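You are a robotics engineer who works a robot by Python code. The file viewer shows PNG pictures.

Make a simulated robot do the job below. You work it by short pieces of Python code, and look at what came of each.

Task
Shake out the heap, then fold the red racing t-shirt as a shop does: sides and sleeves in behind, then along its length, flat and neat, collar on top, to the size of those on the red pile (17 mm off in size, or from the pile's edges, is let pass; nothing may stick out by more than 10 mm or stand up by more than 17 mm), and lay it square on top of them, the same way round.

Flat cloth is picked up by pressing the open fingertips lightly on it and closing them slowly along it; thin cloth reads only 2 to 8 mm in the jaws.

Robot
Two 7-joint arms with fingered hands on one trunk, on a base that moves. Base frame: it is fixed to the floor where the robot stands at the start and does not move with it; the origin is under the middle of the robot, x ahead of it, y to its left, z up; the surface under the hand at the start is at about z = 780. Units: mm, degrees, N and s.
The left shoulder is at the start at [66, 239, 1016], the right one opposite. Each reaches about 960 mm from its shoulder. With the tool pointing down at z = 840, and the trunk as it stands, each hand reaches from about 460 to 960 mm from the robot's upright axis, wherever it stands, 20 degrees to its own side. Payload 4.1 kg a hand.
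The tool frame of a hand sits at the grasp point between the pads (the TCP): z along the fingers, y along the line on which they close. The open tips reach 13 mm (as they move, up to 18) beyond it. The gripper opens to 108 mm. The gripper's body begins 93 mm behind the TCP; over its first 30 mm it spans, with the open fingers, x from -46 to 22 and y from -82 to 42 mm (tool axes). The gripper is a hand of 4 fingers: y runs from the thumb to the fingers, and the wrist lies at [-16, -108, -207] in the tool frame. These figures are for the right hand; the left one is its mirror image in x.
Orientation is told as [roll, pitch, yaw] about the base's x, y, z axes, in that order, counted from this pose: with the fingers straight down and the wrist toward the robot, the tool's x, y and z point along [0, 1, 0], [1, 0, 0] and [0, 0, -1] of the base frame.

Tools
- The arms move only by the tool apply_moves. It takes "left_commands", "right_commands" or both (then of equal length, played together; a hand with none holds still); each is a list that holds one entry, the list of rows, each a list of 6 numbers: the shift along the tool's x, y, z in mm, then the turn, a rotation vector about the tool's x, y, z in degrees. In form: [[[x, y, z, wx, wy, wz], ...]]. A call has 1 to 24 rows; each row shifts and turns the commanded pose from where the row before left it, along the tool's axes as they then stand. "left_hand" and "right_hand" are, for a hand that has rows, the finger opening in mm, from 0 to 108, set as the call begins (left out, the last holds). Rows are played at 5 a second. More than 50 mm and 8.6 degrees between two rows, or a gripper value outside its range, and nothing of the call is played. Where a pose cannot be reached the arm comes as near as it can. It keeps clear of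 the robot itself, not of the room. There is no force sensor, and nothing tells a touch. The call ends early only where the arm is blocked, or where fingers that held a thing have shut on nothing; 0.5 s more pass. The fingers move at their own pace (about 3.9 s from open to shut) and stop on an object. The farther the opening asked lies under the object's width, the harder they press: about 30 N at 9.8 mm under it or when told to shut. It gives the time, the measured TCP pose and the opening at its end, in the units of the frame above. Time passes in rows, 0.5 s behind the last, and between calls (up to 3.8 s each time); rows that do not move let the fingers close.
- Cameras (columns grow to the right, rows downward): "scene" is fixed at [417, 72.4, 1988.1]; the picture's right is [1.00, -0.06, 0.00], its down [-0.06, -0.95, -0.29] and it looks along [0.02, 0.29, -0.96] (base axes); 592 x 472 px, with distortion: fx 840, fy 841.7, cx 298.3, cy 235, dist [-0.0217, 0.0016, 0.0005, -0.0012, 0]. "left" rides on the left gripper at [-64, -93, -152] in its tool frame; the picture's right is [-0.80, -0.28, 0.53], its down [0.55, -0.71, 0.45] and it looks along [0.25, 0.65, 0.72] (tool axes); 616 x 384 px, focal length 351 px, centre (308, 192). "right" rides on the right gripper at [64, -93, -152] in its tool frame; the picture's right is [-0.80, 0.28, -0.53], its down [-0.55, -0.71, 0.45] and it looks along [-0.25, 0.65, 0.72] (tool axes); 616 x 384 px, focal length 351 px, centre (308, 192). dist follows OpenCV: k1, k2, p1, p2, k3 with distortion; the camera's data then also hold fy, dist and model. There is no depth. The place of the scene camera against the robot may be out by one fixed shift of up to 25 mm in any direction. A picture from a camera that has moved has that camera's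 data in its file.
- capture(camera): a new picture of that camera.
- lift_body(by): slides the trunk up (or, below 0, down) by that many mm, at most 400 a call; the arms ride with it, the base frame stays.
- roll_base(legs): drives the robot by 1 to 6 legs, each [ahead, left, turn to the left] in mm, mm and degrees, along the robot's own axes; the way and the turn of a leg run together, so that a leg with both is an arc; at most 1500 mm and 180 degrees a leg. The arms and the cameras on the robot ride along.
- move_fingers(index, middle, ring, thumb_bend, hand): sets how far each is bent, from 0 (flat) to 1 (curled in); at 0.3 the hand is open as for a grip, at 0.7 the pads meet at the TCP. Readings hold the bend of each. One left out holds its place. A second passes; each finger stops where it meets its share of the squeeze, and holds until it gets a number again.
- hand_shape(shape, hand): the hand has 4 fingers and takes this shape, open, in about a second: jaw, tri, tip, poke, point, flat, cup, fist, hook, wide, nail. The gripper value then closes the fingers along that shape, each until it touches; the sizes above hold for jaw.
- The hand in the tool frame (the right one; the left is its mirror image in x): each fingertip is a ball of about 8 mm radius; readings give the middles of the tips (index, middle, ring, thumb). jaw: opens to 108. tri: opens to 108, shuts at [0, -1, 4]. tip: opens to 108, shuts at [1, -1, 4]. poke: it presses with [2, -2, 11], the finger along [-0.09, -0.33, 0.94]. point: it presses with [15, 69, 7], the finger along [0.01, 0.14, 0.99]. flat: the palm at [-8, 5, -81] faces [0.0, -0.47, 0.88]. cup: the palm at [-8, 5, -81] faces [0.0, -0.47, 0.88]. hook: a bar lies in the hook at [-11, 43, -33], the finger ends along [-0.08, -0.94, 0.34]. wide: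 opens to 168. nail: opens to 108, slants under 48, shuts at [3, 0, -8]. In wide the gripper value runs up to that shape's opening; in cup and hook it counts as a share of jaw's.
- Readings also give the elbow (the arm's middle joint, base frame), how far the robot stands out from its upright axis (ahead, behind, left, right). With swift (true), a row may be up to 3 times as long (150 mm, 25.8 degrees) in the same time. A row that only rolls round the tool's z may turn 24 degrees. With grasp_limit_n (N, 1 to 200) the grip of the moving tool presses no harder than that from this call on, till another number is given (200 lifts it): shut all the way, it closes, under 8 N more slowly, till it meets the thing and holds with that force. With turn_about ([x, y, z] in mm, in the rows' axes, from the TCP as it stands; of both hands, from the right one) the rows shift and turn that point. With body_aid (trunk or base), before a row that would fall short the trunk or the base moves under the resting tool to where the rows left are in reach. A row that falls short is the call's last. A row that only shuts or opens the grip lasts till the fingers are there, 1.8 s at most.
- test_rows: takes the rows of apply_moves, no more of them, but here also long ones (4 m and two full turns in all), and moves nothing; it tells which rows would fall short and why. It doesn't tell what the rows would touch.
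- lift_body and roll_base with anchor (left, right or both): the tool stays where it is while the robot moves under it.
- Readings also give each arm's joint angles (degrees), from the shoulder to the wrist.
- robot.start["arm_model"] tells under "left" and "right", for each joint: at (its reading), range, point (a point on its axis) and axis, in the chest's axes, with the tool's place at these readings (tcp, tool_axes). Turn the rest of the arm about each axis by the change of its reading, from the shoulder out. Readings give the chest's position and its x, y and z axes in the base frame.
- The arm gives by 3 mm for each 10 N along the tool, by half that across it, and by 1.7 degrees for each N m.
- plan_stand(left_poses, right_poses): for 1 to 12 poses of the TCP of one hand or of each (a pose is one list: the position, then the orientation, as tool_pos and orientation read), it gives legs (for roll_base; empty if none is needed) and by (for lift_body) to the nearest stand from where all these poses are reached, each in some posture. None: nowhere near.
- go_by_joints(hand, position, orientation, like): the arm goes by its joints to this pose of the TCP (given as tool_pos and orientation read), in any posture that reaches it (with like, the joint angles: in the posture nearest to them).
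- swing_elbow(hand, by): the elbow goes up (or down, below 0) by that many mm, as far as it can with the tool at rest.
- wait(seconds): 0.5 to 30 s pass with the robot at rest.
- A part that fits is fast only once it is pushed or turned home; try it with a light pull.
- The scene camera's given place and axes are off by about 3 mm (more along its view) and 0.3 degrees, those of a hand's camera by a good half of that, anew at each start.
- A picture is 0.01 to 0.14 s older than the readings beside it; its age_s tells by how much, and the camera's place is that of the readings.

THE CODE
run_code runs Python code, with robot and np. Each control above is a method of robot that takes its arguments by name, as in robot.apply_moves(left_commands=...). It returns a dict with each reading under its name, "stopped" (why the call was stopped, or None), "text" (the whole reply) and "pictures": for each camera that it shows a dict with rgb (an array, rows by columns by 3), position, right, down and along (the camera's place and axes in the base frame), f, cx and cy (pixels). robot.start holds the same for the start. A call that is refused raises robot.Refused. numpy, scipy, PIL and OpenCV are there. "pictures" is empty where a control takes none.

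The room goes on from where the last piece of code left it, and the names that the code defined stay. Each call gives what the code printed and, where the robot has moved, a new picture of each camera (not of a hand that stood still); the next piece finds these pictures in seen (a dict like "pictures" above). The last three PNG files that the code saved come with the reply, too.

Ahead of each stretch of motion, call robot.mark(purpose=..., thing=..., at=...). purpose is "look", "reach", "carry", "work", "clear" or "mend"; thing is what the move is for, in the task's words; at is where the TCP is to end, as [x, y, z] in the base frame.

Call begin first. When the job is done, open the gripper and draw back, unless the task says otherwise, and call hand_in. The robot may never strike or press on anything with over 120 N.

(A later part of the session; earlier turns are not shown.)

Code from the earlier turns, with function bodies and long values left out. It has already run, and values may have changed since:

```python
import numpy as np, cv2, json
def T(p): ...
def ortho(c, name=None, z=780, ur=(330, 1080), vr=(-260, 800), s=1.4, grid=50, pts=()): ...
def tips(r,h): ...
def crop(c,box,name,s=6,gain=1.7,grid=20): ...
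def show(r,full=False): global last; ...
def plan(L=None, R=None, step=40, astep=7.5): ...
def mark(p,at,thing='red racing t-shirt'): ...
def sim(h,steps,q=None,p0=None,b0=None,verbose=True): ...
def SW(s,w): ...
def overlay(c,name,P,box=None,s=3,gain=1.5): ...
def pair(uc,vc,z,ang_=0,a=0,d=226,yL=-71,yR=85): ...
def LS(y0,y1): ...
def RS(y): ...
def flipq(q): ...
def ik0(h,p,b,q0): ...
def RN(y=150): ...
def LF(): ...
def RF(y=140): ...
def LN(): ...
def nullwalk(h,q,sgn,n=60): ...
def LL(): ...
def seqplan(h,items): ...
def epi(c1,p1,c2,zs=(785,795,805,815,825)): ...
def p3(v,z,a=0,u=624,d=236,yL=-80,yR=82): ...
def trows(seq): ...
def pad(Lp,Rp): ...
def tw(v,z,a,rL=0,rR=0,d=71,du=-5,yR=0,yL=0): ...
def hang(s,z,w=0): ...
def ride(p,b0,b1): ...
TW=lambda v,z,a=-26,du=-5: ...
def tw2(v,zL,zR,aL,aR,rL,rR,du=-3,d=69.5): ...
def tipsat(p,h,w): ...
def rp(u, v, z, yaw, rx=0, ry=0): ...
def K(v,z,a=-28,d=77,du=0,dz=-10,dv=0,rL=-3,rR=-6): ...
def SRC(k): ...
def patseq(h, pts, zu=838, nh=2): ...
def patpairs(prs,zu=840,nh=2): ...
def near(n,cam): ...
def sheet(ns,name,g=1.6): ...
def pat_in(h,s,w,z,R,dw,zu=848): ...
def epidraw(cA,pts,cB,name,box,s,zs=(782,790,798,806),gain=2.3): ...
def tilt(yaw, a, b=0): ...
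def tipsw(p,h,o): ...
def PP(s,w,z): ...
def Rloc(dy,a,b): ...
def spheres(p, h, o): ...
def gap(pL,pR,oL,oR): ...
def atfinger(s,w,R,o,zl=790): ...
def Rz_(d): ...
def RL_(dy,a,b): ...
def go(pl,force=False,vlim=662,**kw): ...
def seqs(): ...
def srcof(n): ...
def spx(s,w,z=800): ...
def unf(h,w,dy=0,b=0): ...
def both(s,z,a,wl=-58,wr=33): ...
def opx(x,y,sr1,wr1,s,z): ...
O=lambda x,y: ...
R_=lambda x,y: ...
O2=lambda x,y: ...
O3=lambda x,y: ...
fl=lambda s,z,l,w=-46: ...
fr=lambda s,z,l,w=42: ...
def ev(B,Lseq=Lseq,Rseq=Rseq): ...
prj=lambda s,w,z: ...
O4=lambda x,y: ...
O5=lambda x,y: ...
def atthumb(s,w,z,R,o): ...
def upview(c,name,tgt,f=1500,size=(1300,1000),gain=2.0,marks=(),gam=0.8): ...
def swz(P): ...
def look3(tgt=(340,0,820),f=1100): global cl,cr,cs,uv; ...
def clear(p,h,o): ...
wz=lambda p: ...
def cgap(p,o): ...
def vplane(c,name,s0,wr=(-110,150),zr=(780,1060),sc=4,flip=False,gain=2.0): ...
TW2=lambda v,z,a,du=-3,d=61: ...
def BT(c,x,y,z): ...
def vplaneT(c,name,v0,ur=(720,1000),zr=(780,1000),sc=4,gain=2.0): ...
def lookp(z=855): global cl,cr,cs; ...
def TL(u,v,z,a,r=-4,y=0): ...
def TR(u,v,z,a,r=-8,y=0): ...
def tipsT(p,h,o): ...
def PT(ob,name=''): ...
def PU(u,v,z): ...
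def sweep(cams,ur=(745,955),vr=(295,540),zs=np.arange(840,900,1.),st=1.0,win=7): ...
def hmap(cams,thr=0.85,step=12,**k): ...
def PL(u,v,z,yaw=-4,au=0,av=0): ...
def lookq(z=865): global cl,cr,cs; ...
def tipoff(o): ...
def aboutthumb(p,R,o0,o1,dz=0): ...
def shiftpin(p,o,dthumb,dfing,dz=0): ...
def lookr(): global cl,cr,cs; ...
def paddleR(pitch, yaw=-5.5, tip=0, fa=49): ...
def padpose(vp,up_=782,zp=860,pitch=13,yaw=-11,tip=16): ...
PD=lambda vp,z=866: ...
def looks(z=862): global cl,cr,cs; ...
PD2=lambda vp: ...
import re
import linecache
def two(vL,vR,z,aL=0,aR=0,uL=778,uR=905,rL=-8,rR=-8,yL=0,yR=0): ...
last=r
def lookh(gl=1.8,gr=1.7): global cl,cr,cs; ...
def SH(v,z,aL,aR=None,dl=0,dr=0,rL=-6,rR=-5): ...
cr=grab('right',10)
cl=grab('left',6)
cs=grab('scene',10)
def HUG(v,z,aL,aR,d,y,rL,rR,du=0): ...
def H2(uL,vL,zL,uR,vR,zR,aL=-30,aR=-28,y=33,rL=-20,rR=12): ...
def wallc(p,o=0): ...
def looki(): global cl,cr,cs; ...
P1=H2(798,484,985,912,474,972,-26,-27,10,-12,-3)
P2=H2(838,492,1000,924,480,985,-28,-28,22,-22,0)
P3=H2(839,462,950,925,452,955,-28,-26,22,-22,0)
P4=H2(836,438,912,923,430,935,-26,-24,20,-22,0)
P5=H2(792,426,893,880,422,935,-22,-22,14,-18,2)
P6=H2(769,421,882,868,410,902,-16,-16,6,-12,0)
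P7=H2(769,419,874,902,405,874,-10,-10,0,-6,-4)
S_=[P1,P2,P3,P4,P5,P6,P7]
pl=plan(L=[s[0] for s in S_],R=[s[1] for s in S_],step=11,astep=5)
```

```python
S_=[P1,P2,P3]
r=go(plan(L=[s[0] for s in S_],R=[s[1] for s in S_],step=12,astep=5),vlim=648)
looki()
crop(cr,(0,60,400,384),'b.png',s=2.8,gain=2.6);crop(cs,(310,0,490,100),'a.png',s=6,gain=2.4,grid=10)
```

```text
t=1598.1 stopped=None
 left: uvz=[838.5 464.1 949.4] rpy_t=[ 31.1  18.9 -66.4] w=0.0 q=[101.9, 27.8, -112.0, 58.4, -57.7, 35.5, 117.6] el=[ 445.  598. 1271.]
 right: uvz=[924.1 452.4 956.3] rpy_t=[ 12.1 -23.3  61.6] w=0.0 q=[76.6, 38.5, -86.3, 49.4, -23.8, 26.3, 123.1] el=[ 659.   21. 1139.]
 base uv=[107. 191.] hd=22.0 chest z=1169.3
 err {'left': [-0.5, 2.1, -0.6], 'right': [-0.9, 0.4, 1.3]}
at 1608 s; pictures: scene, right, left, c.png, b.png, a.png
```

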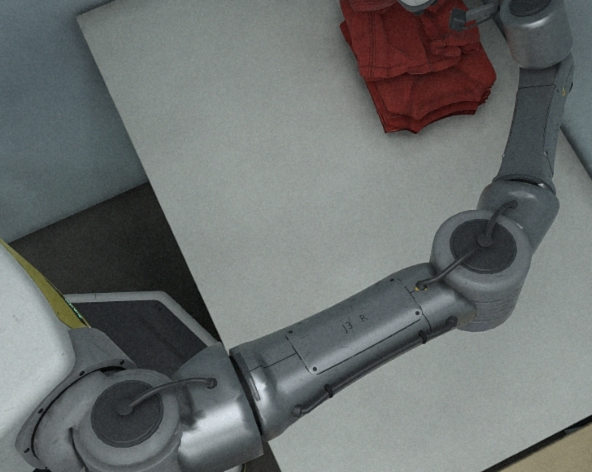

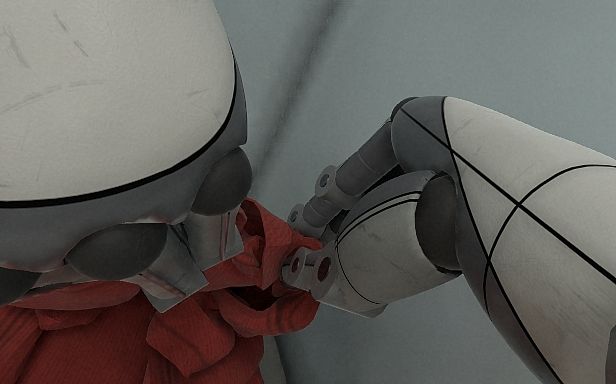

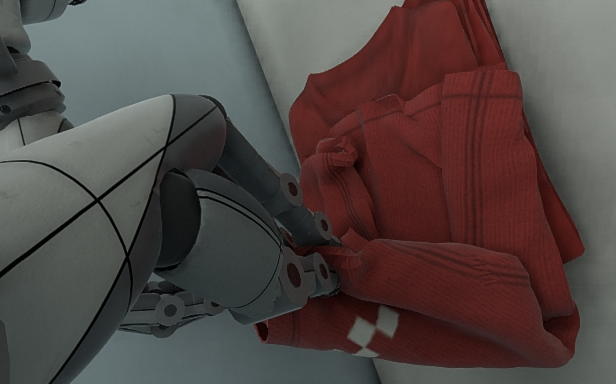

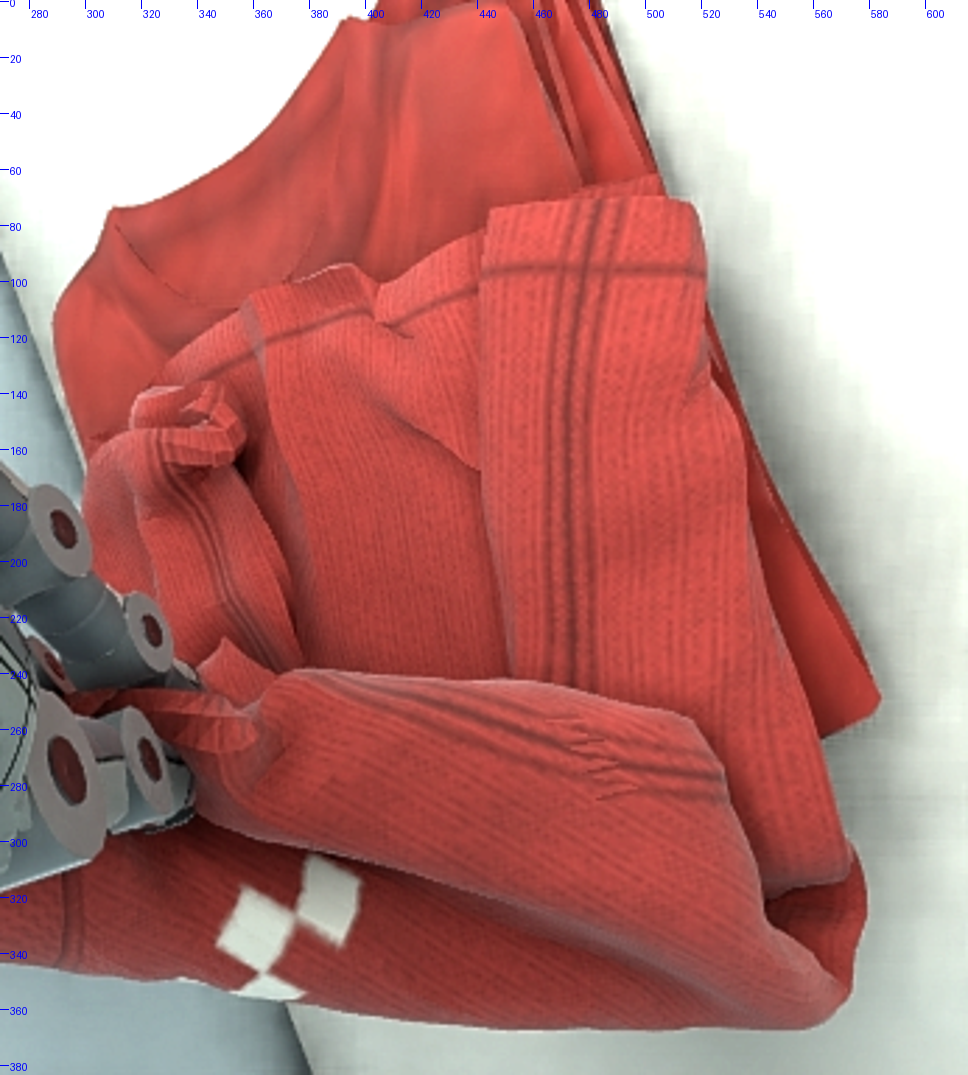

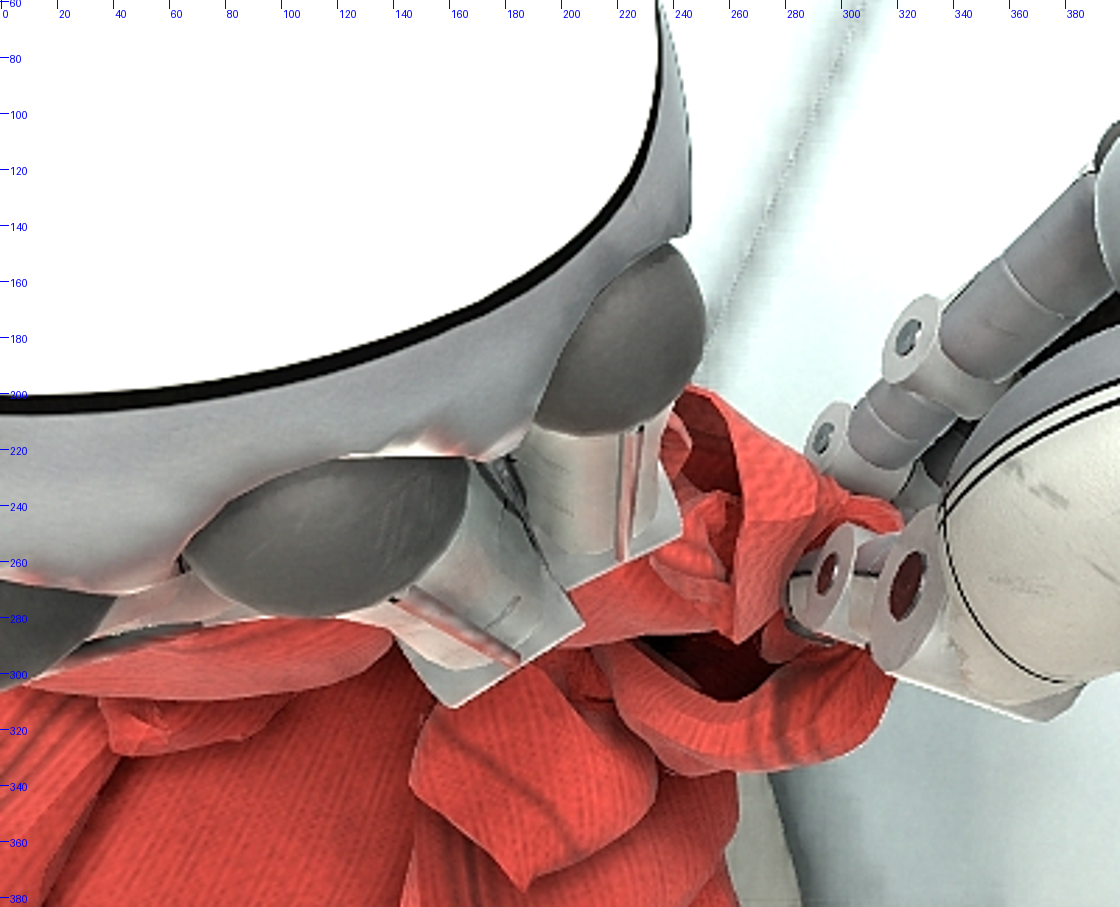

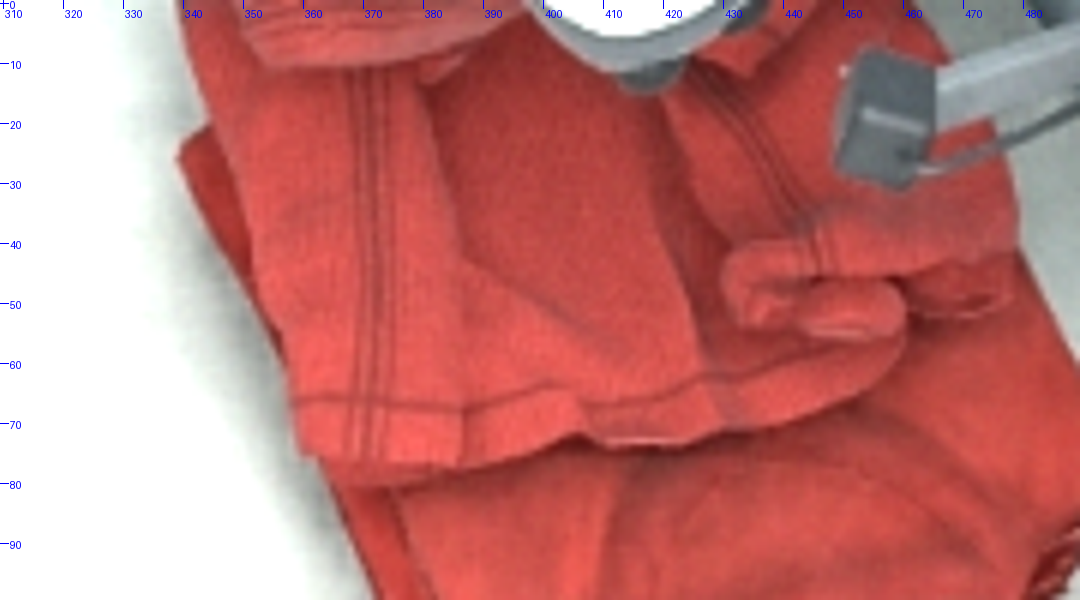

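```python
P4=H2(836,424,905,923,420,930,-26,-24,20,-22,0)
sim('left',[(P4[0],None)]);print(gap(*P4,0,0),wallc(P4[1]))
r=go(plan(L=[P4[0]],R=[P4[1]],step=11,astep=5),vlim=648)
looki()
crop(cr,(0,60,400,384),'b.png',s=2.8,gain=2.6);crop(cs,(310,0,490,100),'a.png',s=6,gain=2.4,grid=10)
```

```text
l [836. 424. 905.] q [  98.   22. -111.   54.  -57.   34.  116.] el [ 461.  576. 1235.] vmax 576 marg 36 err 0.0
(28, 17, 23) (27, 18)
t=1610.4 stopped=None
 left: uvz=[835.5 425.9 904.8] rpy_t=[ 29.5  18.  -68.8] w=0.0 q=[98.9, 23.4, -112.1, 57.0, -58.0, 33.2, 118.1] el=[ 458.  580. 1243.]
 right: uvz=[922.6 421.  931.1] rpy_t=[ 10.5 -21.8  64.2] w=0.0 q=[74.2, 41.0, -85.8, 51.2, -24.5, 28.0, 119.7] el=[ 658.   -0. 1129.]
 base uv=[107. 191.] hd=22.0 chest z=1169.3
 err {'left': [-0.5, 1.9, -0.2], 'right': [-0.4, 1.0, 1.1]}
at 1625 s; pictures: scene, right, left, c.png, b.png, a.png
```

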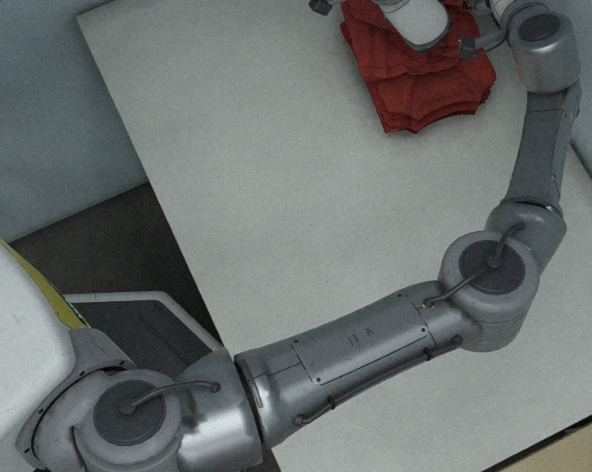

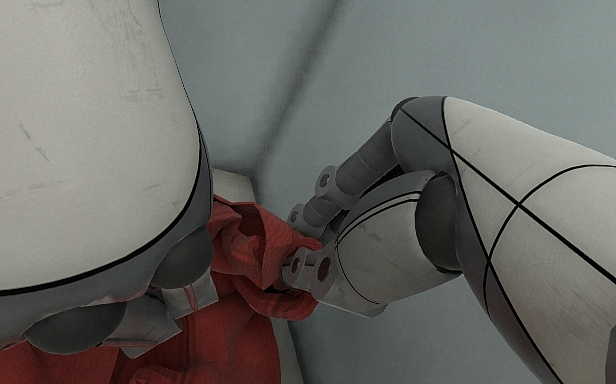

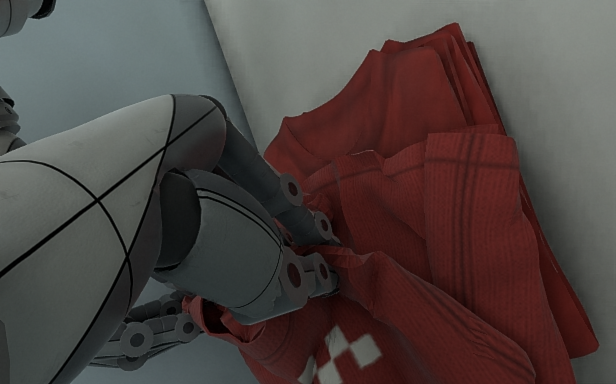

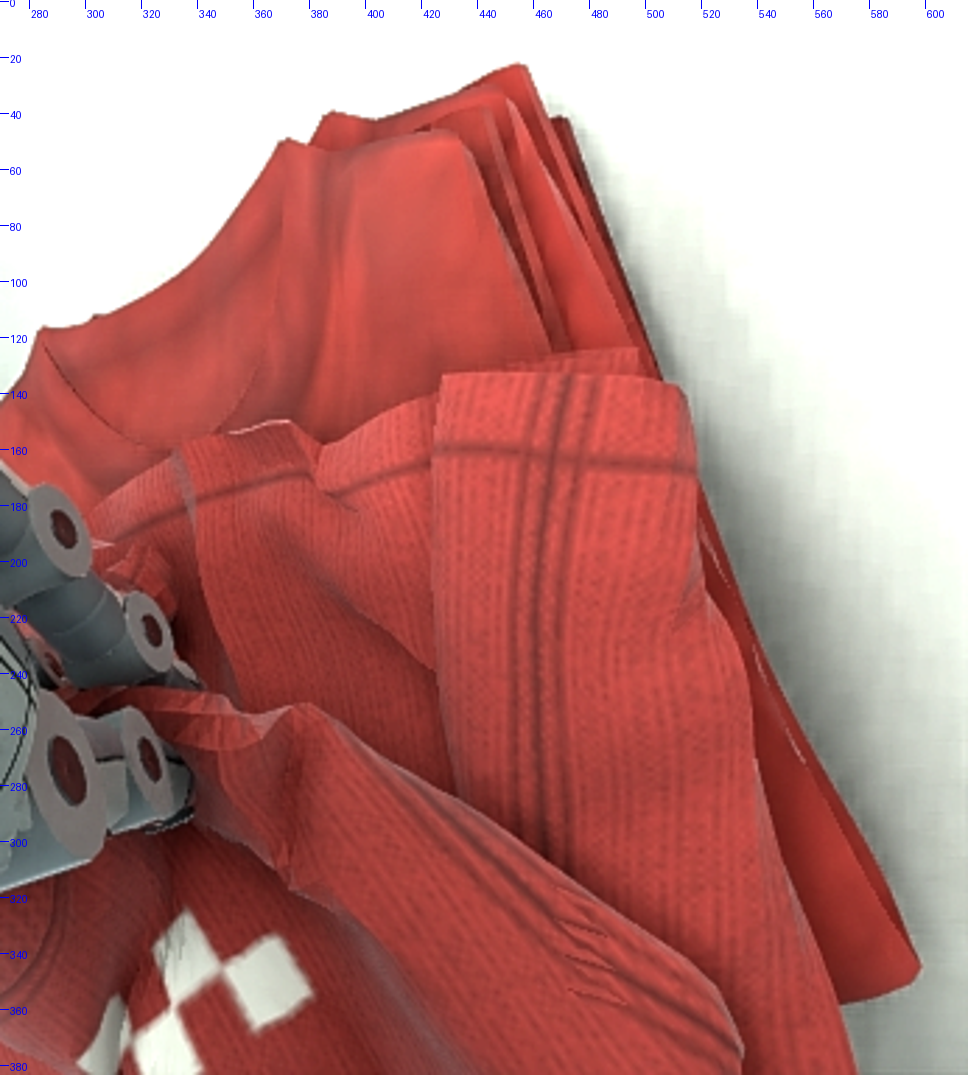

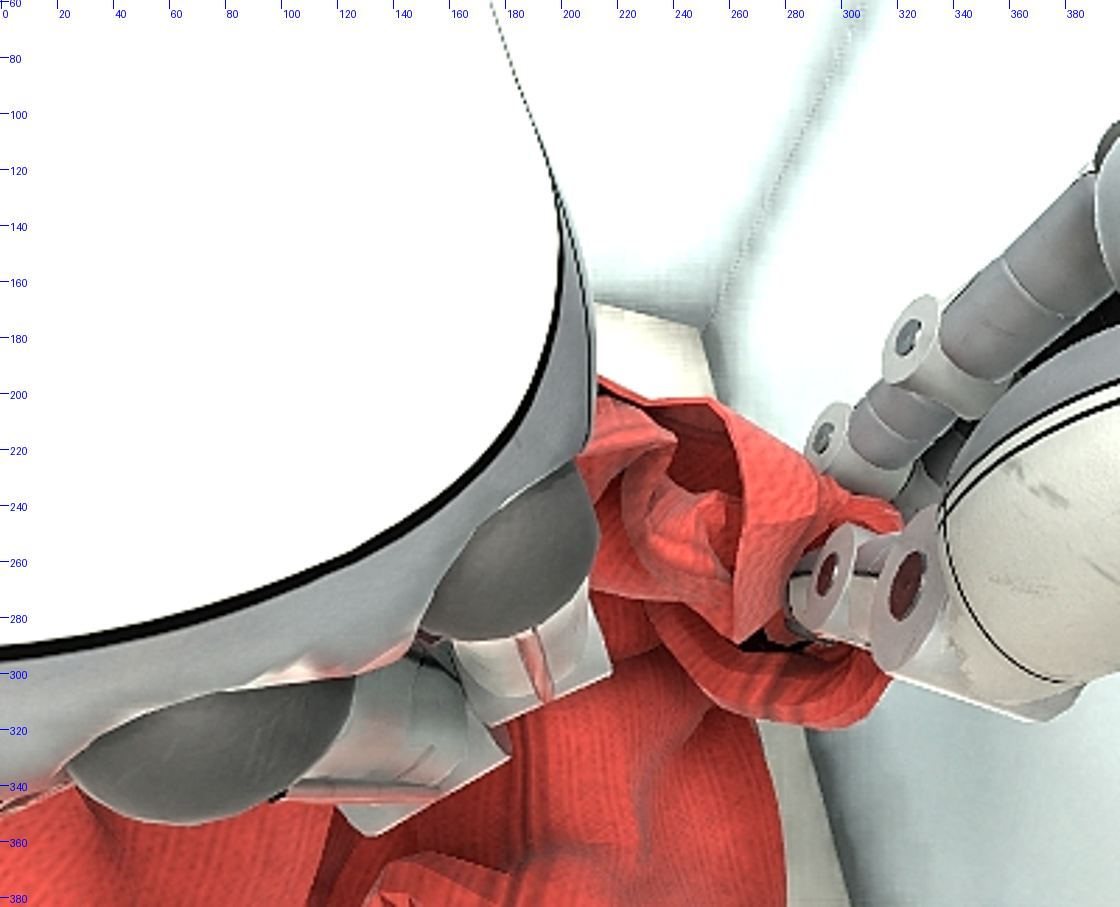

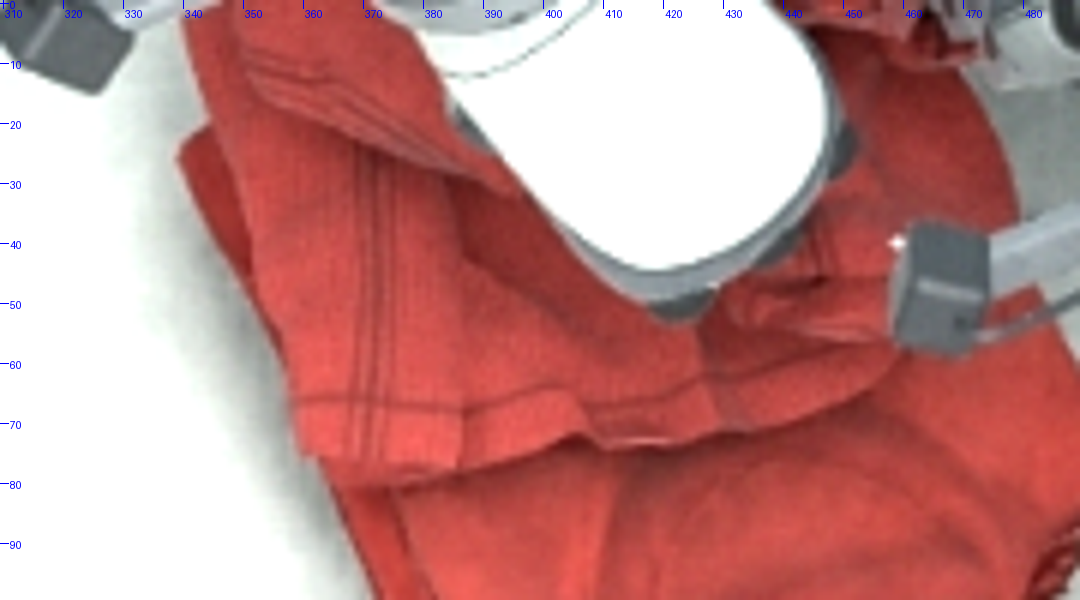

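```python
P5=H2(800,419,892,892,414,922,-22,-22,14,-18,0)
P6=H2(771,413,880,898,404,898,-14,-16,6,-14,-2)
S_=[P5,P6]
sim('left',[(s[0],None) for s in S_]);sim('right',[(s[1],None) for s in S_])
pl=plan(L=[s[0] for s in S_],R=[s[1] for s in S_],step=10,astep=5)
print([gap(a,b,0,0)[0] for a,b in zip(pl['left'],pl['right'])])
r=go(pl,vlim=648)
print([T(x).round(1).tolist() for x in tips(r,'left')])
looki()
crop(cl,(220,60,560,384),'c.png',s=3,gain=2.2);crop(cr,(0,60,400,384),'b.png',s=2.8,gain=2.6);crop(cs,(310,0,510,120),'a.png',s=6,gain=2.4,grid=10)
```

```text
l [800. 419. 892.] q [  96.   25. -108.   58.  -54.   39.  110.] el [ 454.  596. 1227.] vmax 596 marg 39 err 0.0
  l [771. 413. 880.] q [  90.   27. -103.   58.  -48.   47.   97.] el [ 446.  616. 1198.] vmax 616 marg 44 err 0.0
  r [892. 414. 922.] q [ 73.  43. -86.  56. -27.  29. 116.] el [ 657.  -13. 1127.] vmax -13 marg 54 err 0.0
  r [898. 404. 898.] q [ 74.  40. -88.  49. -28.  36. 109.] el [ 657.    7. 1125.] vmax 7 marg 47 err 0.0
[30, 33, 35, 37, 44, 49, 54, 59]
t=1627.2 stopped=None
 left: uvz=[771.3 414.9 879.7] rpy_t=[ 14.8  13.2 -86. ] w=0.0 q=[91.0, 28.1, -102.6, 59.9, -48.8, 46.8, 98.1] el=[ 443.  620. 1203.]
 right: uvz=[897.7 405.  899.1] rpy_t=[  0.7 -16.1  80.1] w=0.0 q=[74.6, 41.2, -88.1, 51.7, -29.2, 34.6, 110.2] el=[ 6.590e+02 -1.000e+00  1.131e+03]
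 base uv=[107. 191.] hd=22.0 chest z=1169.3
 err {'left': [0.3, 1.9, -0.3], 'right': [-0.3, 1.0, 1.1]}
[[763.2, 413.5, 872.3], [784.2, 415.8, 880.9], [797.7, 415.4, 886.3], [771.4, 425.4, 878.4]]
at 1633 s; pictures: scene, right, left, c.png, b.png, a.png
```

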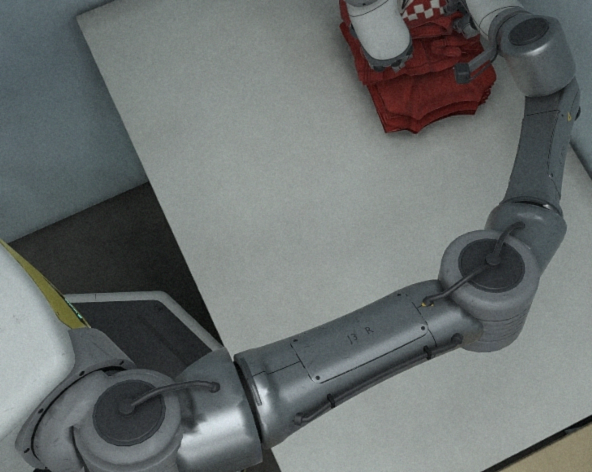

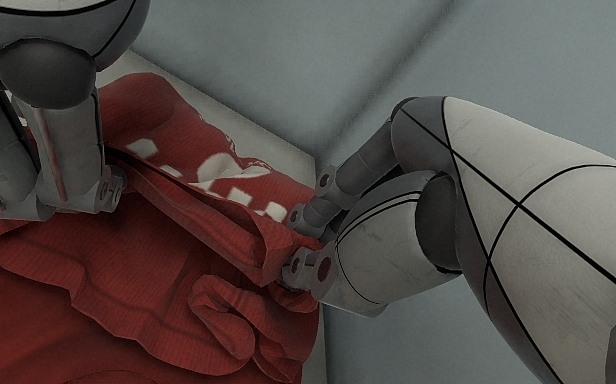

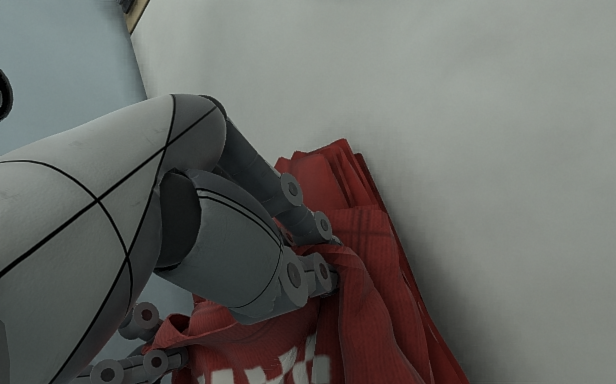

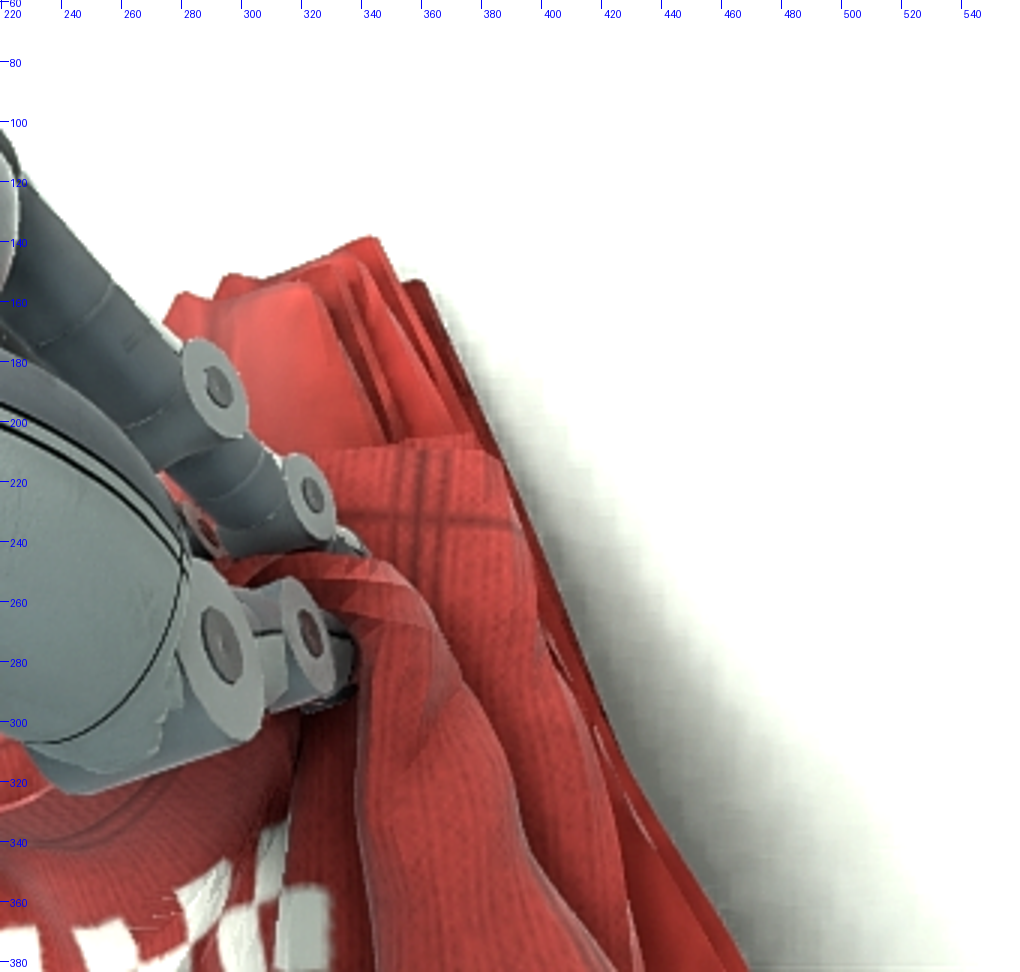

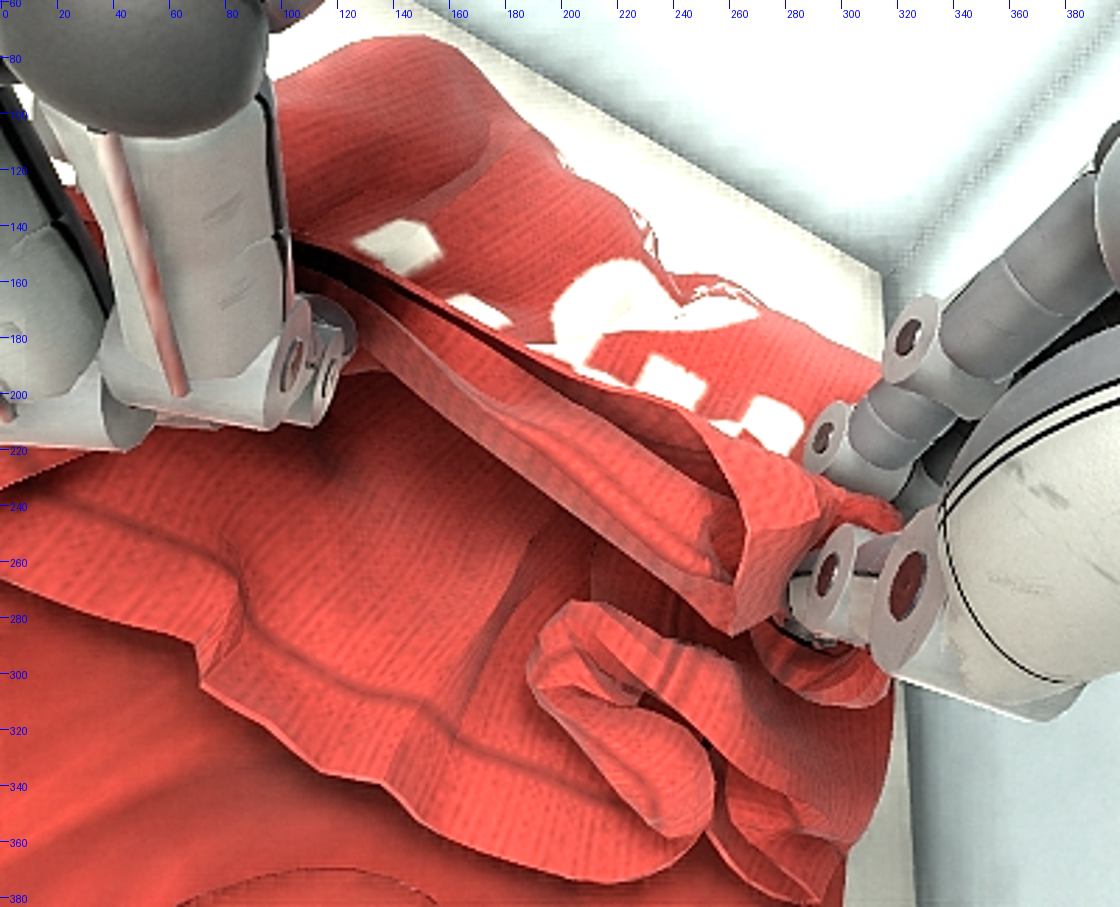

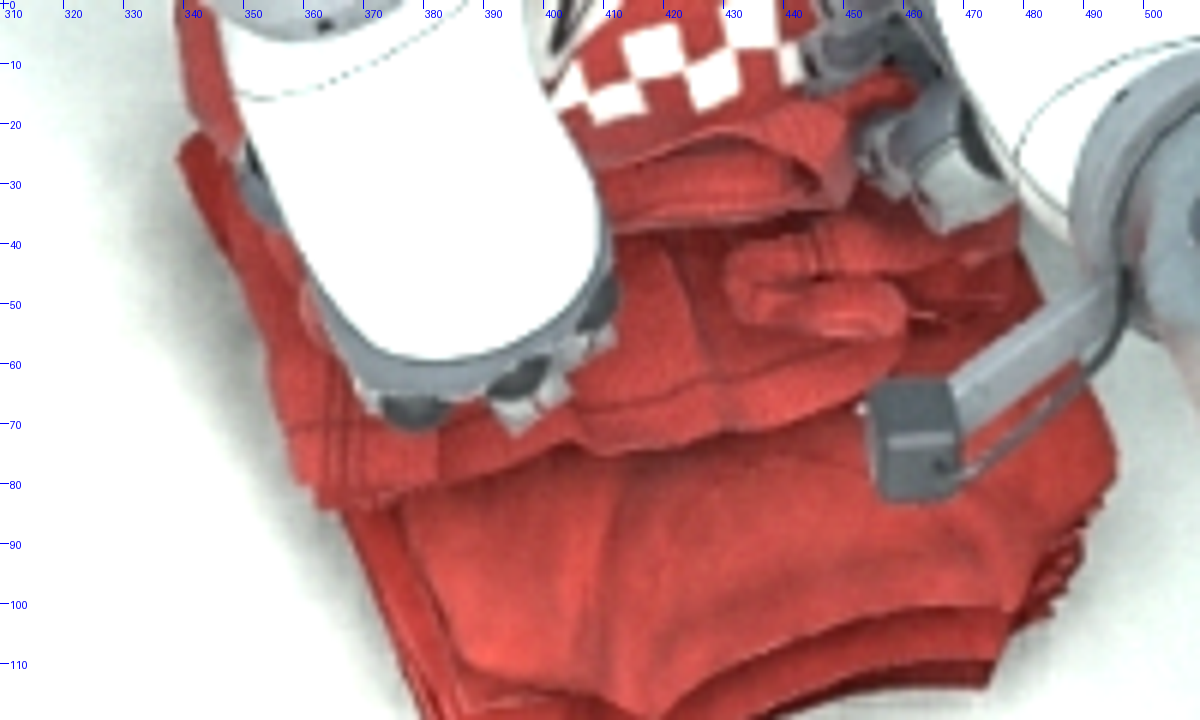

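```python
show(last)
print(T(np.array(cl['position'])),T(np.array(cr['position'])))
PT([(cs,358.5,80),(cl,386,213)],'hem near corner');PT([(cs,362.5,84),(cl,377,204)],'inner layer corner')
for p in [(392,235),(398,270),(418,305),(427,345),(430,380)]: print('hem edge',p,[BT(cl,*p,z) for z in (845,855)])
for p in [(362,260),(385,305),(395,345),(422,380)]: print('collar edge',p,[BT(cl,*p,z) for z in (860,875)])
for p in [(145,72),(200,115),(228,135),(245,160),(310,185)]: print('r',p,[BT(cr,*p,z) for z in (865,880,895,910)])
f=upview(cr,'b.png',PU(850,450,870),f=1000,size=(1400,800),gain=2.4)
ortho(cs,'c.png',z=852,ur=(720,990),vr=(300,560),s=4,grid=20)
```

```text
t=1627.2 stopped=None
 left: uvz=[771.3 414.9 879.7] rpy_t=[ 14.8  13.2 -86. ] w=0.0 q=[91.0, 28.1, -102.6, 59.9, -48.8, 46.8, 98.1] el=[ 443.  620. 1203.]
 right: uvz=[897.7 405.  899.1] rpy_t=[  0.7 -16.1  80.1] w=0.0 q=[74.6, 41.2, -88.1, 51.7, -29.2, 34.6, 110.2] el=[ 6.590e+02 -1.000e+00  1.131e+03]
 base uv=[107. 191.] hd=22.0 chest z=1169.3
[ 665.85887032  468.15405031 1027.8       ] [ 812.61484082  286.01568224 1020.8       ]
hem near corner [737.3 402.  841.1] [[-0.3, 0.2], [-0.8, 0.6]]
inner layer corner [739.8 393.7 840.1] [[-0.4, 0.3], [-1.1, 0.7]]
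hem edge (392, 235) [[739.0, 416.0], [735.0, 419.0]]
hem edge (398, 270) [[746.0, 434.0], [742.0, 436.0]]
hem edge (418, 305) [[746.0, 454.0], [742.0, 455.0]]
hem edge (427, 345) [[753.0, 472.0], [748.0, 472.0]]
hem edge (430, 380) [[760.0, 487.0], [755.0, 486.0]]
collar edge (362, 260) [[755.0, 422.0], [747.0, 426.0]]
collar edge (385, 305) [[755.0, 448.0], [747.0, 450.0]]
collar edge (395, 345) [[761.0, 466.0], [752.0, 466.0]]
collar edge (422, 380) [[756.0, 484.0], [748.0, 482.0]]
r (145, 72) [[772.0, 559.0], [776.0, 533.0], [780.0, 507.0], [784.0, 480.0]]
r (200, 115) [[822.0, 544.0], [821.0, 519.0], [820.0, 494.0], [819.0, 469.0]]
r (228, 135) [[848.0, 538.0], [845.0, 513.0], [841.0, 489.0], [838.0, 465.0]]
r (245, 160) [[867.0, 517.0], [861.0, 495.0], [856.0, 473.0], [851.0, 450.0]]
r (310, 185) [[930.0, 531.0], [919.0, 508.0], [908.0, 484.0], [896.0, 460.0]]
at 1633 s; pictures: b.png, c.png
```

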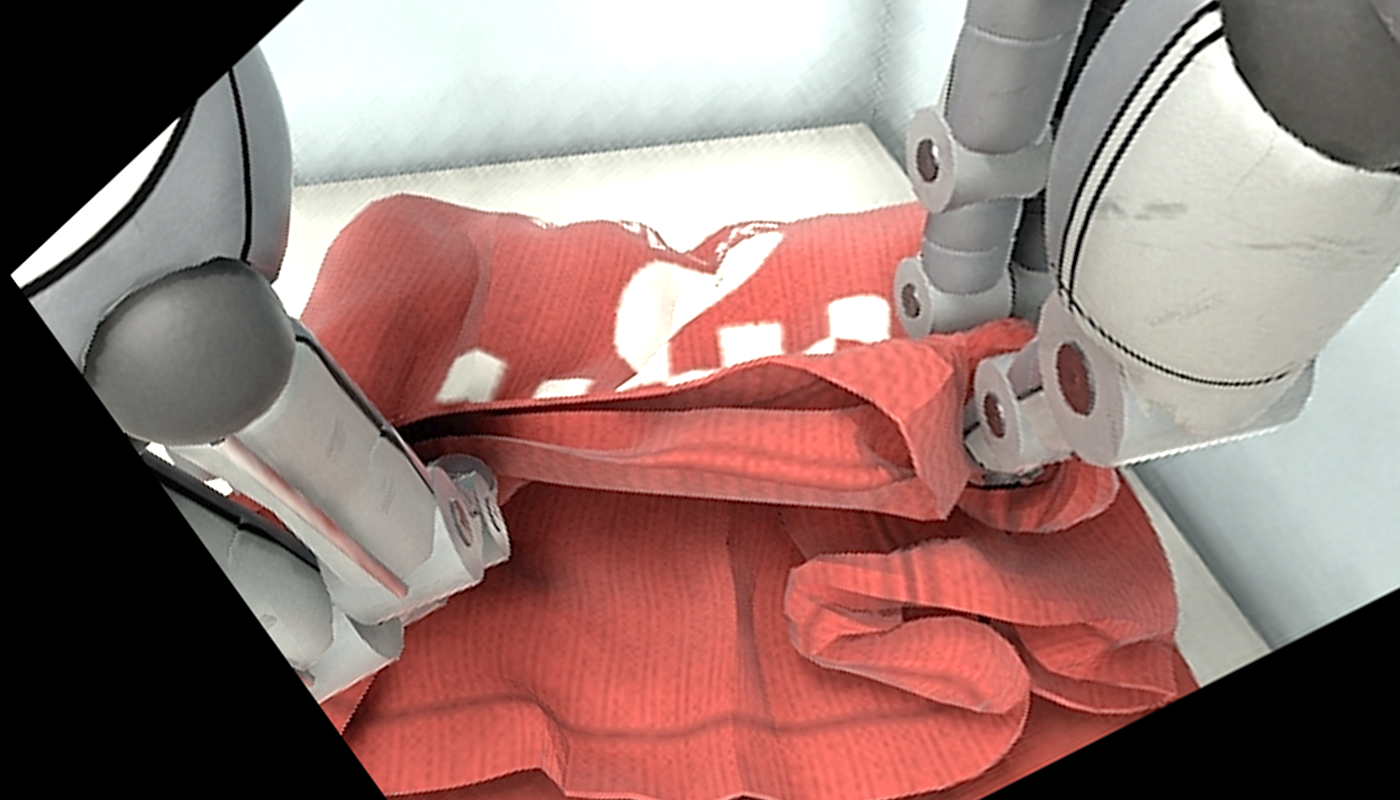

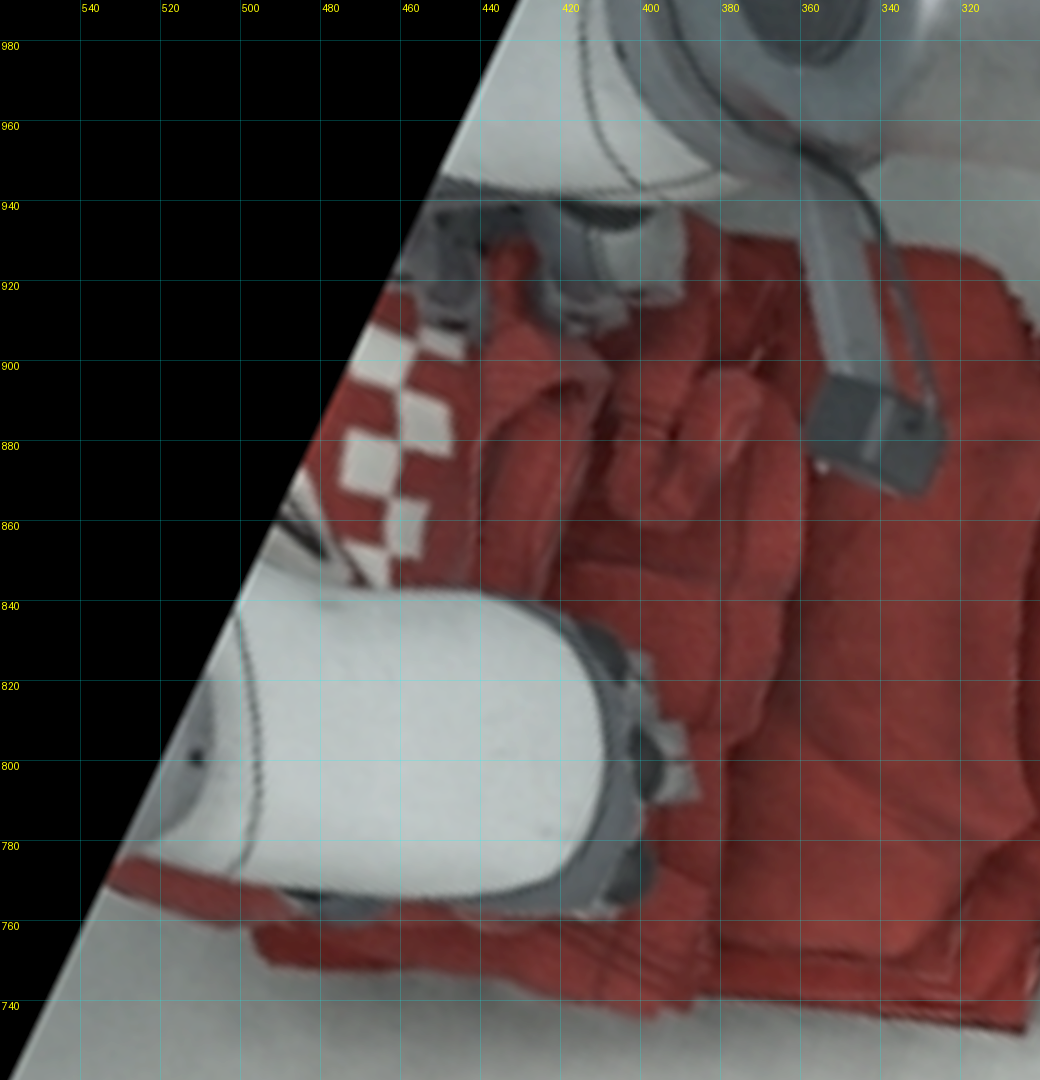

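```python
ks=sorted(int(k[4:]) for k in linecache.cache if re.fullmatch(r'code\d+',k));print(ks[0],ks[-1],len(ks))
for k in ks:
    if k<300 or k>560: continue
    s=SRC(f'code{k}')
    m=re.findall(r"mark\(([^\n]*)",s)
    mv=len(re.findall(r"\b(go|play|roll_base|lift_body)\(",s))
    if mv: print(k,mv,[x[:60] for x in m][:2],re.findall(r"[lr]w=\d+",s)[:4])
```

```text
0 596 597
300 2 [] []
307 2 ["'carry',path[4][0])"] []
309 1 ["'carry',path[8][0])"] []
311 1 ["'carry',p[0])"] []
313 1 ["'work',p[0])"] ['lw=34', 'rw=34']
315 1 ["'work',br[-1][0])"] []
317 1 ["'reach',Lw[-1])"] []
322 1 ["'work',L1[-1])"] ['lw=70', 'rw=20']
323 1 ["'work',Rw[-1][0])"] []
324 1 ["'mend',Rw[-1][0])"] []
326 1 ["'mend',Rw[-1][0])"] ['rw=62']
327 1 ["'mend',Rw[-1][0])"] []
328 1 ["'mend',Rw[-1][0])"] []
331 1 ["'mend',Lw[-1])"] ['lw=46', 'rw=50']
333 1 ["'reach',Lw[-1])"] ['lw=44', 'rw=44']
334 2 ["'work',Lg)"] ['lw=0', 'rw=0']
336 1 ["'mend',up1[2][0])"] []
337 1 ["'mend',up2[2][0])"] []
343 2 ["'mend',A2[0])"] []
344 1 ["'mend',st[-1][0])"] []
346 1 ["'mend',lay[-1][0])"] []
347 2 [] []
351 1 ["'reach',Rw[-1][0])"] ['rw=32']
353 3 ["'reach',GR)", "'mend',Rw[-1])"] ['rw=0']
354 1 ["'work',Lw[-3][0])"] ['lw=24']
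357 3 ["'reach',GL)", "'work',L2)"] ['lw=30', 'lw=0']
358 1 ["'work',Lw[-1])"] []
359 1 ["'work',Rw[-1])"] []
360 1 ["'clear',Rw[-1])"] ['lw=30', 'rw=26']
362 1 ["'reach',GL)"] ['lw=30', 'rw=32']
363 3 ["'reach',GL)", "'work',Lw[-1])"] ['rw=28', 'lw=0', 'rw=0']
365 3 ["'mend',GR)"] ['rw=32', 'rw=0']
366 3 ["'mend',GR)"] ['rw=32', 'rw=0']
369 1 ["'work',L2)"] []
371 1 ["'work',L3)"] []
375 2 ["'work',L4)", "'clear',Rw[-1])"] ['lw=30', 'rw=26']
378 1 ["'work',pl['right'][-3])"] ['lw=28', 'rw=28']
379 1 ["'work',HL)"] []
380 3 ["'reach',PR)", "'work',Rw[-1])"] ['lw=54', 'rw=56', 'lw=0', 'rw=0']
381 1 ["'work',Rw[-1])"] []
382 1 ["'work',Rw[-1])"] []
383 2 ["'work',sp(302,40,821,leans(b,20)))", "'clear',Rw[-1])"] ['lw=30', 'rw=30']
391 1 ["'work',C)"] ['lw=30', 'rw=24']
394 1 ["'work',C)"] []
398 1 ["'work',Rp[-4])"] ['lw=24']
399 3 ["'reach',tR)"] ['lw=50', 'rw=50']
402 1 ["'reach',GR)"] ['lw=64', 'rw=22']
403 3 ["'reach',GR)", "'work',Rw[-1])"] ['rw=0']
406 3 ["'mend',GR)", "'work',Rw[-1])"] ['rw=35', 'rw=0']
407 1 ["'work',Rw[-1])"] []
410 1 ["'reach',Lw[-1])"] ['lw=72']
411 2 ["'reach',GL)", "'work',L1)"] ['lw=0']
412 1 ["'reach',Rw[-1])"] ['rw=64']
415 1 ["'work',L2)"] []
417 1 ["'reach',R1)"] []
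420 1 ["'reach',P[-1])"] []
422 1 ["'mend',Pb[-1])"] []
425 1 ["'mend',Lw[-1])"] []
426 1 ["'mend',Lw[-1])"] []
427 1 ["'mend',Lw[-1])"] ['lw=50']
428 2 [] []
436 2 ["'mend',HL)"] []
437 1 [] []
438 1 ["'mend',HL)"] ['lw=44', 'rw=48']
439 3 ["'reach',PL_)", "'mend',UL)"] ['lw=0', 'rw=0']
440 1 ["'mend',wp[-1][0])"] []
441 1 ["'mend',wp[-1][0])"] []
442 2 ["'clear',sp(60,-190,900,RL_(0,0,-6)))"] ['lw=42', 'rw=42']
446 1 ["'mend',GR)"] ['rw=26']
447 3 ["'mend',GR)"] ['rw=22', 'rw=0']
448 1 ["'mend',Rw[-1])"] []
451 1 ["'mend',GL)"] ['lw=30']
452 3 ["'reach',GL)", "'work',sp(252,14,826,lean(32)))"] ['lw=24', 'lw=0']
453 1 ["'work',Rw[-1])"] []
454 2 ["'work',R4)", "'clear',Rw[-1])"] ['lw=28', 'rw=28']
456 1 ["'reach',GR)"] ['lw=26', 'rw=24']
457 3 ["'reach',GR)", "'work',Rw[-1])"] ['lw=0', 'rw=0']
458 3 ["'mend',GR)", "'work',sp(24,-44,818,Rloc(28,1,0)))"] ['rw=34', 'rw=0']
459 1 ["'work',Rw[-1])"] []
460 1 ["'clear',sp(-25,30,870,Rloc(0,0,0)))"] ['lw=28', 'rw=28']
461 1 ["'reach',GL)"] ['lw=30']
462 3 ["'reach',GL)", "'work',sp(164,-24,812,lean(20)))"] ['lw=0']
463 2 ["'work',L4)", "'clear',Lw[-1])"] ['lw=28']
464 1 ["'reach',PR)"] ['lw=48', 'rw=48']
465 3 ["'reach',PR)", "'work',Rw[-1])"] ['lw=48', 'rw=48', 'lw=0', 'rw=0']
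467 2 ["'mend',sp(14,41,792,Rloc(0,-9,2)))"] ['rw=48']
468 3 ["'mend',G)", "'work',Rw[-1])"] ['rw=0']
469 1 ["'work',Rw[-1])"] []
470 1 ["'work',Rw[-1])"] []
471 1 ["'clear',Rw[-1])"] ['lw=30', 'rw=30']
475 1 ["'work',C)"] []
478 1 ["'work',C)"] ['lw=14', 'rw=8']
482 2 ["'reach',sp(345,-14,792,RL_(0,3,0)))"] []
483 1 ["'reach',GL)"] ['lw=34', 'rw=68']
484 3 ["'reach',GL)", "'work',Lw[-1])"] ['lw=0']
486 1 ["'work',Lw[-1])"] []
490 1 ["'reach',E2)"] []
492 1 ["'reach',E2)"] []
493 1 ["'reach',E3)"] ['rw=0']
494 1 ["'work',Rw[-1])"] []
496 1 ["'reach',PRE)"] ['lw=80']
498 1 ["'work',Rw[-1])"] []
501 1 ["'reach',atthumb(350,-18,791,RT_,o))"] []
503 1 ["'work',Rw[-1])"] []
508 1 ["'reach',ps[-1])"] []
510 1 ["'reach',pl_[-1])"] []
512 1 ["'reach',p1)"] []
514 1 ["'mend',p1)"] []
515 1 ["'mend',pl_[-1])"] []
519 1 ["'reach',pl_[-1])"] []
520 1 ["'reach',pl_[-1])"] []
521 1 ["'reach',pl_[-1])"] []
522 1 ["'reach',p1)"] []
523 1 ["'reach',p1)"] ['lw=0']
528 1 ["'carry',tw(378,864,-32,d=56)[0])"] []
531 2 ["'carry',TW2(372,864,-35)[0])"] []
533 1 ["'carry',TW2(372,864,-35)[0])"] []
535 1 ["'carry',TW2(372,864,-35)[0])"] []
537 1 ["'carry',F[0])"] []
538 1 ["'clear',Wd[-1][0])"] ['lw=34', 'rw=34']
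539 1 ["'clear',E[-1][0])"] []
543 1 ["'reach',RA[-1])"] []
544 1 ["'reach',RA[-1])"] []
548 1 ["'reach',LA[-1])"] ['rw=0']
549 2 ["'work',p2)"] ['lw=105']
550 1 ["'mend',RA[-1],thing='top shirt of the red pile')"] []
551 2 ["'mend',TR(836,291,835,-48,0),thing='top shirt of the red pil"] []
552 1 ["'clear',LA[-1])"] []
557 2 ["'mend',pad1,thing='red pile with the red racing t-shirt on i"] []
at 1633 s; pictures: none, as the robot has not moved
```

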